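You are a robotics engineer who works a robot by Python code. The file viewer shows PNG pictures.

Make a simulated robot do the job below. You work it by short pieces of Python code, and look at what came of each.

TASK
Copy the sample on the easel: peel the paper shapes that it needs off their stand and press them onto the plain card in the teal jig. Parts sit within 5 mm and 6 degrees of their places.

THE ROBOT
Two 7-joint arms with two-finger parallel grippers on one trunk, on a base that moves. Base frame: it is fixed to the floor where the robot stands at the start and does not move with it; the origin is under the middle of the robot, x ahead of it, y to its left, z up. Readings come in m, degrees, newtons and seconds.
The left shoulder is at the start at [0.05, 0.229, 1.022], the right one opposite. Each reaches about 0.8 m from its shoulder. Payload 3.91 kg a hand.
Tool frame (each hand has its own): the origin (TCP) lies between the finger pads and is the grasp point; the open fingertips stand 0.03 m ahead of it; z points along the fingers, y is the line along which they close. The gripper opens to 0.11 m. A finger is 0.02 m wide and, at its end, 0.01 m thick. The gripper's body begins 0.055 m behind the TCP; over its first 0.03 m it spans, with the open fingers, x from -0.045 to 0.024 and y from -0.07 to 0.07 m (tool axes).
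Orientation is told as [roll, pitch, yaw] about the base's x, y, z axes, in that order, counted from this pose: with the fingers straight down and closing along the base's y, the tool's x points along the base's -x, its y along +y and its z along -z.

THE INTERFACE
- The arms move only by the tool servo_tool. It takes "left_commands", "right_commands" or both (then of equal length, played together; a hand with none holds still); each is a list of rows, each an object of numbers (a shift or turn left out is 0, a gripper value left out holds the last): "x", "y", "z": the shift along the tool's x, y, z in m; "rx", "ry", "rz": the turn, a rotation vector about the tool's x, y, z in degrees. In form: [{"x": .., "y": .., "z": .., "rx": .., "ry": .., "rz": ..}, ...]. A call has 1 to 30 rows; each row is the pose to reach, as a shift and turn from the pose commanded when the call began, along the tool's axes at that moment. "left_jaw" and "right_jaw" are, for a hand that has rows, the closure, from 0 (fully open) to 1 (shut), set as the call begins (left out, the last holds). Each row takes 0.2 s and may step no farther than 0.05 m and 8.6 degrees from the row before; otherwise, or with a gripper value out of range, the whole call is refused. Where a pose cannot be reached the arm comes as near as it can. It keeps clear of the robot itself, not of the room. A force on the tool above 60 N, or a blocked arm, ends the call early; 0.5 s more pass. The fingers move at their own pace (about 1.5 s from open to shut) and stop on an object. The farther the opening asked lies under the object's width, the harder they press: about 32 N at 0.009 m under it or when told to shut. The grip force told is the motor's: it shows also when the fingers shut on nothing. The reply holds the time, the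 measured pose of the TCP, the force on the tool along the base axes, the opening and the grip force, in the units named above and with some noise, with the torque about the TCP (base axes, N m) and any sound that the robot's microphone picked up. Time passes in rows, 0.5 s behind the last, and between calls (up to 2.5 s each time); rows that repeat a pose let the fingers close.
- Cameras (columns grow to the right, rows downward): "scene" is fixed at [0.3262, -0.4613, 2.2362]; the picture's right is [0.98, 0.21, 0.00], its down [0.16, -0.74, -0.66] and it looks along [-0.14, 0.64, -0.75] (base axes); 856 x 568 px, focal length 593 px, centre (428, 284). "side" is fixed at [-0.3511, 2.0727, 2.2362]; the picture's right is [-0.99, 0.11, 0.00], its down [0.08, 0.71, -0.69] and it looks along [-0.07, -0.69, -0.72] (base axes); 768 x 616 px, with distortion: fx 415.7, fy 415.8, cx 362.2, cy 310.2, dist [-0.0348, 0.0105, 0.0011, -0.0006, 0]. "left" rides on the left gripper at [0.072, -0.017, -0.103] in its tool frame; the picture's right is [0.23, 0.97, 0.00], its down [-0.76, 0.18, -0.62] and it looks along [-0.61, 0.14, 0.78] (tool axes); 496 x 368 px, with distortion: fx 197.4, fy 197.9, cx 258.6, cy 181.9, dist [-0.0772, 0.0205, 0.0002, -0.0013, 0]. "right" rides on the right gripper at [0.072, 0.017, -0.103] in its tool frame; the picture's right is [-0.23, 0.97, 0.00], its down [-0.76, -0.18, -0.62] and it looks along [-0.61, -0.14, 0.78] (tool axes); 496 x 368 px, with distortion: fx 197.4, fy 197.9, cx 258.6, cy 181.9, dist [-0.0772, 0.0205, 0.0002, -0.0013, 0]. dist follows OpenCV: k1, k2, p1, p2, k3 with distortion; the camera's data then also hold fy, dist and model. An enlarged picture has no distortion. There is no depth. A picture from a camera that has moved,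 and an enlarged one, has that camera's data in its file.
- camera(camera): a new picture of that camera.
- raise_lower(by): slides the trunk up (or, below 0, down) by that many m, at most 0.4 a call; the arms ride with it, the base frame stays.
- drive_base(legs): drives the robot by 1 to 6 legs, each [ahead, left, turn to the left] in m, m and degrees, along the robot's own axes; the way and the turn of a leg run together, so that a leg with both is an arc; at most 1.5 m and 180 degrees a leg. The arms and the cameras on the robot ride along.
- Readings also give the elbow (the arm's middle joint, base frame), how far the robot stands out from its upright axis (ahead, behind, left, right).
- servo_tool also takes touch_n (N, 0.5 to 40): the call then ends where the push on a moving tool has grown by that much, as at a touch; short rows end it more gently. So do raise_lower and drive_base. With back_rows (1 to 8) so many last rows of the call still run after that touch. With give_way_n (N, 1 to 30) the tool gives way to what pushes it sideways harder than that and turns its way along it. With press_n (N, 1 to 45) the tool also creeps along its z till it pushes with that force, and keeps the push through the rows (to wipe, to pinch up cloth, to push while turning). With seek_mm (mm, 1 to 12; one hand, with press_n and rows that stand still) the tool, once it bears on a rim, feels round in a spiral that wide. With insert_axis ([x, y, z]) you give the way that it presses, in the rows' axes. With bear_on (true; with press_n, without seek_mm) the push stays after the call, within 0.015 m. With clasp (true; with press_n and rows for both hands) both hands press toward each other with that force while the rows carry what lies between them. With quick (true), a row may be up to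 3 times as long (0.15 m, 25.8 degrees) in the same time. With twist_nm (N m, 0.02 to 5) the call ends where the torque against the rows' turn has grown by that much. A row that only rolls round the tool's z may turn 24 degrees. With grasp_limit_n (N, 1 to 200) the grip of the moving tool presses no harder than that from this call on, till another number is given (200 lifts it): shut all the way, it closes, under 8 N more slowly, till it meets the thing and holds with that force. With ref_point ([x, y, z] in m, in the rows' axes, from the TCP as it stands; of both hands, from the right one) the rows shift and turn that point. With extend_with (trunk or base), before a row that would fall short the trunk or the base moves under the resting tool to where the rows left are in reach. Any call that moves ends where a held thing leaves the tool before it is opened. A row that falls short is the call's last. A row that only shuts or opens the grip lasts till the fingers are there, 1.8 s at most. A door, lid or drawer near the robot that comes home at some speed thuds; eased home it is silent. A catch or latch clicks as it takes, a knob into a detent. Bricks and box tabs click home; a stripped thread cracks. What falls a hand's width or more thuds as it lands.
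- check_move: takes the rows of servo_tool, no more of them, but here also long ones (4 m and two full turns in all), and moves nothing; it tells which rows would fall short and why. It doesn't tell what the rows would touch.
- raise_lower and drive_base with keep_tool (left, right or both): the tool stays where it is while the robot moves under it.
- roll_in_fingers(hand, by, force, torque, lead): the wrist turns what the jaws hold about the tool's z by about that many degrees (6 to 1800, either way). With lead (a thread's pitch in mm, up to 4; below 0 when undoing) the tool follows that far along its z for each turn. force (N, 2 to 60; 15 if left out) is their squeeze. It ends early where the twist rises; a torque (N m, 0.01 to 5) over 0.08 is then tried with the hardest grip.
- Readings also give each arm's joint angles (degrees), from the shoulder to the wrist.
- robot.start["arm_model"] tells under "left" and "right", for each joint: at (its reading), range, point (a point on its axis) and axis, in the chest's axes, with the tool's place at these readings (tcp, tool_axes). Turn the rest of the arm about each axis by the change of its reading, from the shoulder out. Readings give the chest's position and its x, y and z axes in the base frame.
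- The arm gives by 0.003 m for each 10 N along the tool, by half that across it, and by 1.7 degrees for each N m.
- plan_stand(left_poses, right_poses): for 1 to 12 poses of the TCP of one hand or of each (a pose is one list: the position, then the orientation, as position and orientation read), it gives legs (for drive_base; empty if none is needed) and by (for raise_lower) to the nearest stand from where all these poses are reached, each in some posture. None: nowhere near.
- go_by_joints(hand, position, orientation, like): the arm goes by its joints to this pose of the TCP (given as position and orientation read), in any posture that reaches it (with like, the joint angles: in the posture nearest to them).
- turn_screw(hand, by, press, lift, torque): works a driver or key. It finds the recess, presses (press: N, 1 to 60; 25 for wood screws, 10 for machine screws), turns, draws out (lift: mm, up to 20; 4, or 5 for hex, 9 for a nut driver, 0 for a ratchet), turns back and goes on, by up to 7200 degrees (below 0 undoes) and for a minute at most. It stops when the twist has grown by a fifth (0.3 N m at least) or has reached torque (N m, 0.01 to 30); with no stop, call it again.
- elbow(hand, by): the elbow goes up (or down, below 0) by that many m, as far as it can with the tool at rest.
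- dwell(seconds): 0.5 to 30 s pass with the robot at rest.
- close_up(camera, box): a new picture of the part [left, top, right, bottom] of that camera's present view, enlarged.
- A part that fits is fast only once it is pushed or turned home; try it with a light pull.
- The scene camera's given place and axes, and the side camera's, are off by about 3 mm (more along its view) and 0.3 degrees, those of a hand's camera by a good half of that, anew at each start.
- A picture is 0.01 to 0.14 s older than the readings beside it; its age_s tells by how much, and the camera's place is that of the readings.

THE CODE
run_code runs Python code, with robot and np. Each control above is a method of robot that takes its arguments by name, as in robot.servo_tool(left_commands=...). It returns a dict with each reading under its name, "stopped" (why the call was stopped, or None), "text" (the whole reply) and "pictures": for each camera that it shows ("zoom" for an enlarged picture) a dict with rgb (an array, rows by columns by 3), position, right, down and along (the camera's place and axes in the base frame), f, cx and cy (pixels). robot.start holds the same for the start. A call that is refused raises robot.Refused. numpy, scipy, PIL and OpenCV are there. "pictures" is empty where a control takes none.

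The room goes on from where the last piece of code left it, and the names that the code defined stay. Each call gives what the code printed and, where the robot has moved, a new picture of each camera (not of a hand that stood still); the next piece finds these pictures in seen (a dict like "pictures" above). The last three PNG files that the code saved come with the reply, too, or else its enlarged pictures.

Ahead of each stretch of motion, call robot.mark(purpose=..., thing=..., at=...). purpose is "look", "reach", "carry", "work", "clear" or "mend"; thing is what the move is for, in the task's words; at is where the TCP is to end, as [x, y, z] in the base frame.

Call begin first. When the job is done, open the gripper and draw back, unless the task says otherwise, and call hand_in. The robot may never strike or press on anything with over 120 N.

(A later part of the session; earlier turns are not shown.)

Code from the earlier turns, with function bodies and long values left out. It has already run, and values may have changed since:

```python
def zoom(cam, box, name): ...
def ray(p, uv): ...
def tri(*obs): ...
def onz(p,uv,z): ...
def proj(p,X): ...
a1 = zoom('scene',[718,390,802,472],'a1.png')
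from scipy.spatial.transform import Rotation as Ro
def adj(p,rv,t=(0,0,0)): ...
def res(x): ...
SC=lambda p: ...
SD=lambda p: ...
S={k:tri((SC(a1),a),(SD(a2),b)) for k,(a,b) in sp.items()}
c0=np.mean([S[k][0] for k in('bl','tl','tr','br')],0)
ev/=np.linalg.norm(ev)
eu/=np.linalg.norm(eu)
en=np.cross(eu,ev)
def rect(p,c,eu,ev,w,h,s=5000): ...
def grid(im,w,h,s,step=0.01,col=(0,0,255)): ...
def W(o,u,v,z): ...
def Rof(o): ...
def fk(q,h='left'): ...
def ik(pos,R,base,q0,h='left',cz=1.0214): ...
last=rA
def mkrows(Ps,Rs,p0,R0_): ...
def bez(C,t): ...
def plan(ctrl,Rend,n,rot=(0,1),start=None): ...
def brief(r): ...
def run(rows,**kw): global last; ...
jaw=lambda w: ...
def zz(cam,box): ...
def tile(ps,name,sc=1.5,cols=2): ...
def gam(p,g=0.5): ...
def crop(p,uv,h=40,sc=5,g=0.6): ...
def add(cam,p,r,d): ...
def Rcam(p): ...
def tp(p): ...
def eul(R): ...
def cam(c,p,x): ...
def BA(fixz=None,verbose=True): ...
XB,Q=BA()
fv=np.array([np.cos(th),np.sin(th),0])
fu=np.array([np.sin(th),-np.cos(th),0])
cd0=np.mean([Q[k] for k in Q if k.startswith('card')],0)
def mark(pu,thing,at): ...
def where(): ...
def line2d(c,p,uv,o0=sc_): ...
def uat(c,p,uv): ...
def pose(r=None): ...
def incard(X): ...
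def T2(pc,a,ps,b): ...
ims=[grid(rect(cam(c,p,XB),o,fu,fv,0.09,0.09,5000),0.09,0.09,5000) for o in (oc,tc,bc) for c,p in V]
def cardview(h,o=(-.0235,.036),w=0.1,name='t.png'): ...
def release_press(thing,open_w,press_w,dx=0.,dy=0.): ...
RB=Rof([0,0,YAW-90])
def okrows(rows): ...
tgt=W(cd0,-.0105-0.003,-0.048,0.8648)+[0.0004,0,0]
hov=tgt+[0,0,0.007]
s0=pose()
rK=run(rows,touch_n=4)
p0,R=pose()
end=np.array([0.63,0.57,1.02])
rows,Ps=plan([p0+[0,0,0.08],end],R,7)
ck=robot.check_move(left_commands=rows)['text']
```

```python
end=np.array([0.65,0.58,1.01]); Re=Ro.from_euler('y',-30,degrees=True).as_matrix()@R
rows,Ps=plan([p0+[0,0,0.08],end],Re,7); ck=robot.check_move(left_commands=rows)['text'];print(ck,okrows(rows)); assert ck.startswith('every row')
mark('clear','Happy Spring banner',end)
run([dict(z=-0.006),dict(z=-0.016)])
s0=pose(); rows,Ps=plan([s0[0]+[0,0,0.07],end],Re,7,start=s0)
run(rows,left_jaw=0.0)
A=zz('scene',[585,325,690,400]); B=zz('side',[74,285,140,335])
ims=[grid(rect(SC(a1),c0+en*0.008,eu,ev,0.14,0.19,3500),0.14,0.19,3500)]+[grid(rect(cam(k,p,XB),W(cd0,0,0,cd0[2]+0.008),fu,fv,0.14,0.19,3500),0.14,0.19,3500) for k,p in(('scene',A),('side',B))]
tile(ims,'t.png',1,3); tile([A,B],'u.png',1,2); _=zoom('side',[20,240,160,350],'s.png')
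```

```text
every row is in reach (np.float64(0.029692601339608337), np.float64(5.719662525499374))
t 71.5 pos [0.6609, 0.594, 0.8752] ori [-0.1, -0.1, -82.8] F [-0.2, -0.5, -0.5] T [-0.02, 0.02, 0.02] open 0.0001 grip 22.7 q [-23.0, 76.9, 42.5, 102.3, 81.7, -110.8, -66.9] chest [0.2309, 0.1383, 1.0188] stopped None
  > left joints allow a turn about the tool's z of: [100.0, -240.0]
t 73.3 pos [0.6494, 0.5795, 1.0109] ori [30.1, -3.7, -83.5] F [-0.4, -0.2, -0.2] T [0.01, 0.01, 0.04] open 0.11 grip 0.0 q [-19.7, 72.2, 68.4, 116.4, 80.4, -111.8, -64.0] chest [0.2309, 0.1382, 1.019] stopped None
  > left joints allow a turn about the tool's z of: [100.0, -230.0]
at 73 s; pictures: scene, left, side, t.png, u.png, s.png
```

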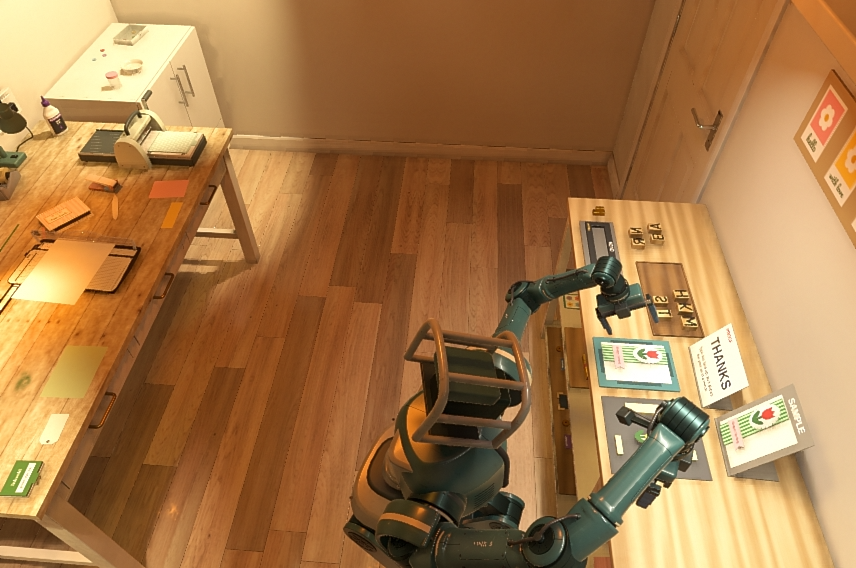

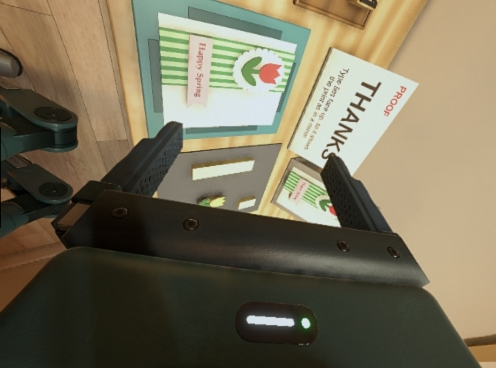

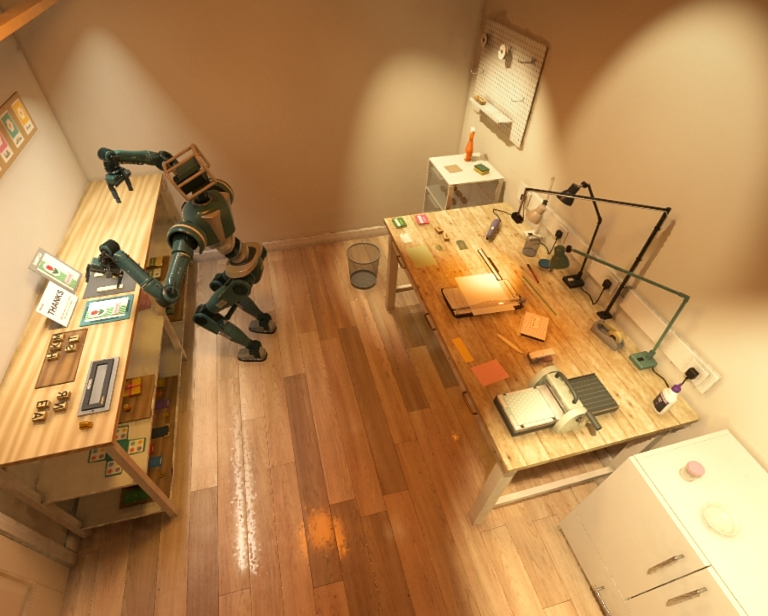

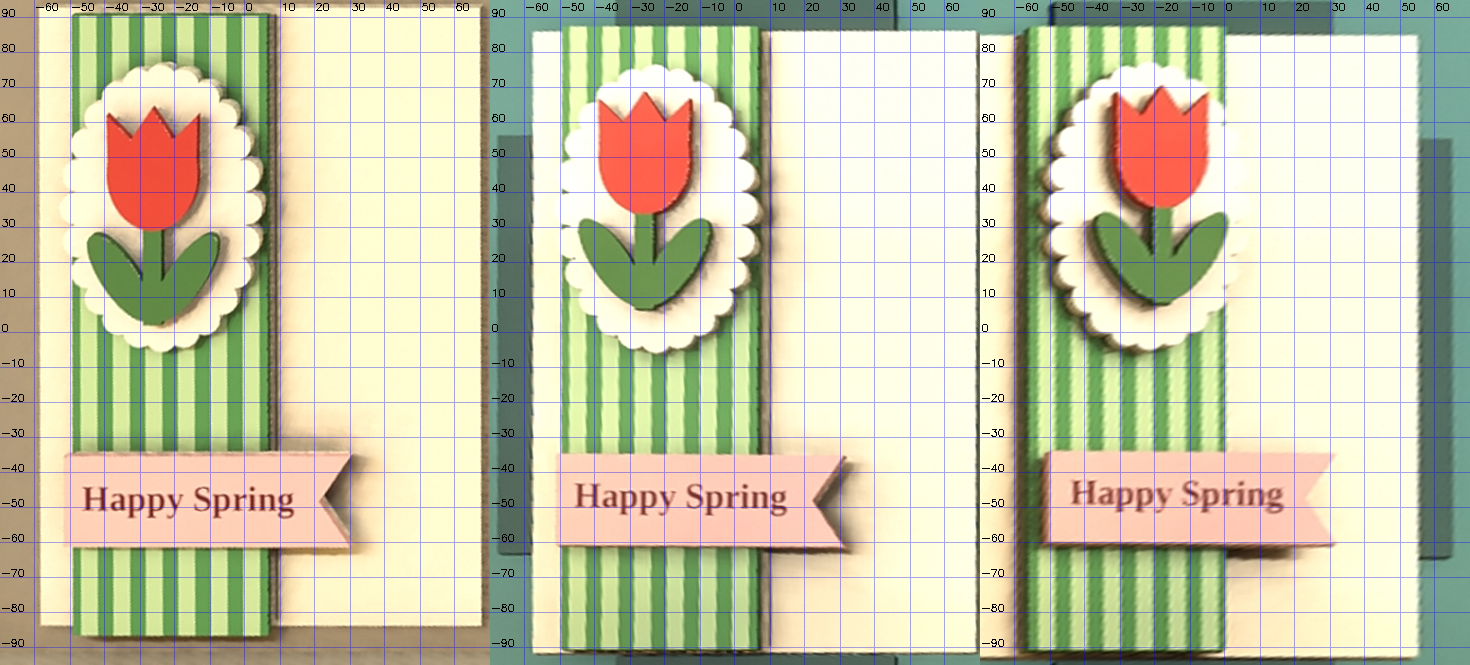

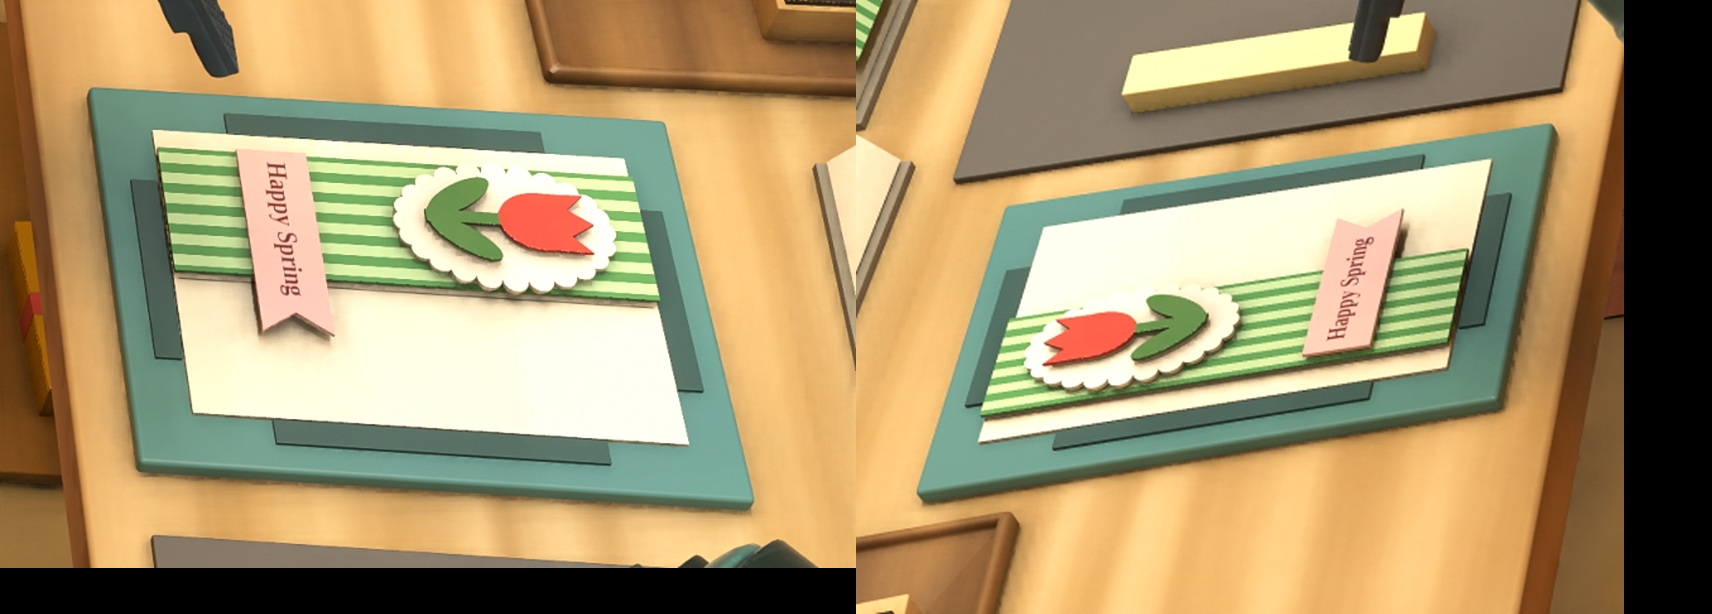

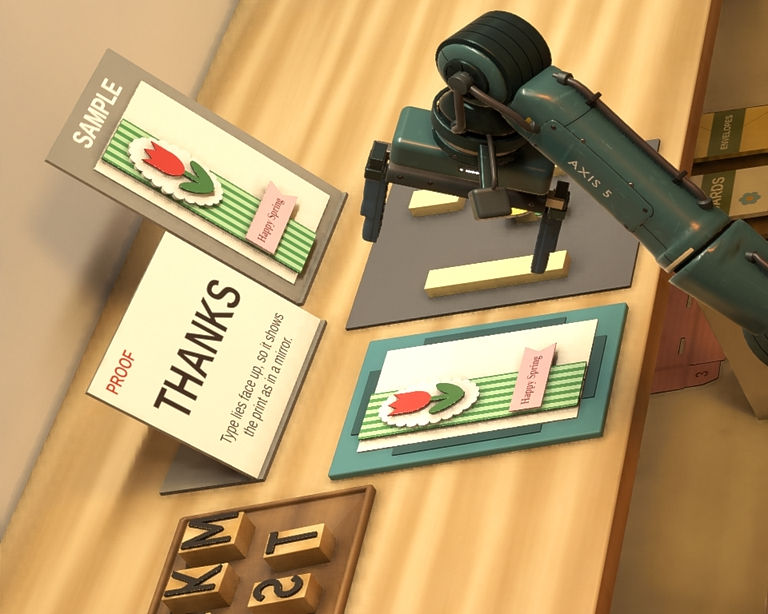

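```python
M={'bl':((152,131),(1447,368)),'tl':((625,158),(979,442)),'tr':((689,443),(1044,227)),'br':((193,413),(1491,159)),
'strip bl':((158,148),(1448,342)),'strip tl':((632,176),(980,416)),'strip tr':((660,299),(1008,319)),'strip br':((174,270),(1467,249)),
'ban bl':((236,149),(1371,346)),'ban tl':((305,153),(1303,354)),'ban tr':((334,335),(1338,219)),'ban br':((263,332),(1403,209)),
'tul l':((581,196),(1043,365)),'tul m':((592,226),(1044,343)),'tul r':((594,254),(1055,320))}
for k,(a,b) in M.items():
    X=incard(T2(A,a,B,(b[0]-856,b[1]))); Y=np.array([eu,ev,en])@(S[k][0]-c0)*1000
    print(k,X.round(1),(X-Y).round(1))
```

```text
bl [-63.3 -88.9  -0.3] [ 0.  -0.2 -0.4]
tl [-63.5  89.6   0.2] [-0.1  0.6  0.4]
tr [63.5 89.5  0.5] [0.1 0.8 0.3]
br [ 63.9 -88.7   0.1] [0.6 0.4 0.2]
strip bl [-52.2 -89.1   3.9] [-1.2 -0.2  0.3]
strip tl [-52.5  89.4   4.1] [-1.1  0.4  0.1]
strip tr [ 3.5 89.5  4.6] [-1.4  1.2  1.2]
strip br [  3.7 -89.1   3.9] [-0.7 -0.6 -0.2]
ban bl [-51.2 -60.6   7.5] [-0.  -0.5 -1.4]
ban tl [-50.7 -34.8   8.5] [ 0.5 -0.1  0.2]
ban tr [ 31.1 -35.1   7.8] [ 0.6 -0.1  0.1]
ban br [ 31.4 -60.9   7.4] [ 1.2  0.3 -1. ]
tul l [-36.2  65.4  11.7] [ 0.5  0.7 -0.2]
tul m [-22.8  67.4  11.6] [0.7 0.6 0.1]
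tul r [-9.9 65.7 11.8] [ 0.6  1.1 -0.4]
at 73 s; pictures: none, as the robot has not moved
```

Request:
hand_in()

```text
Handed in.
```

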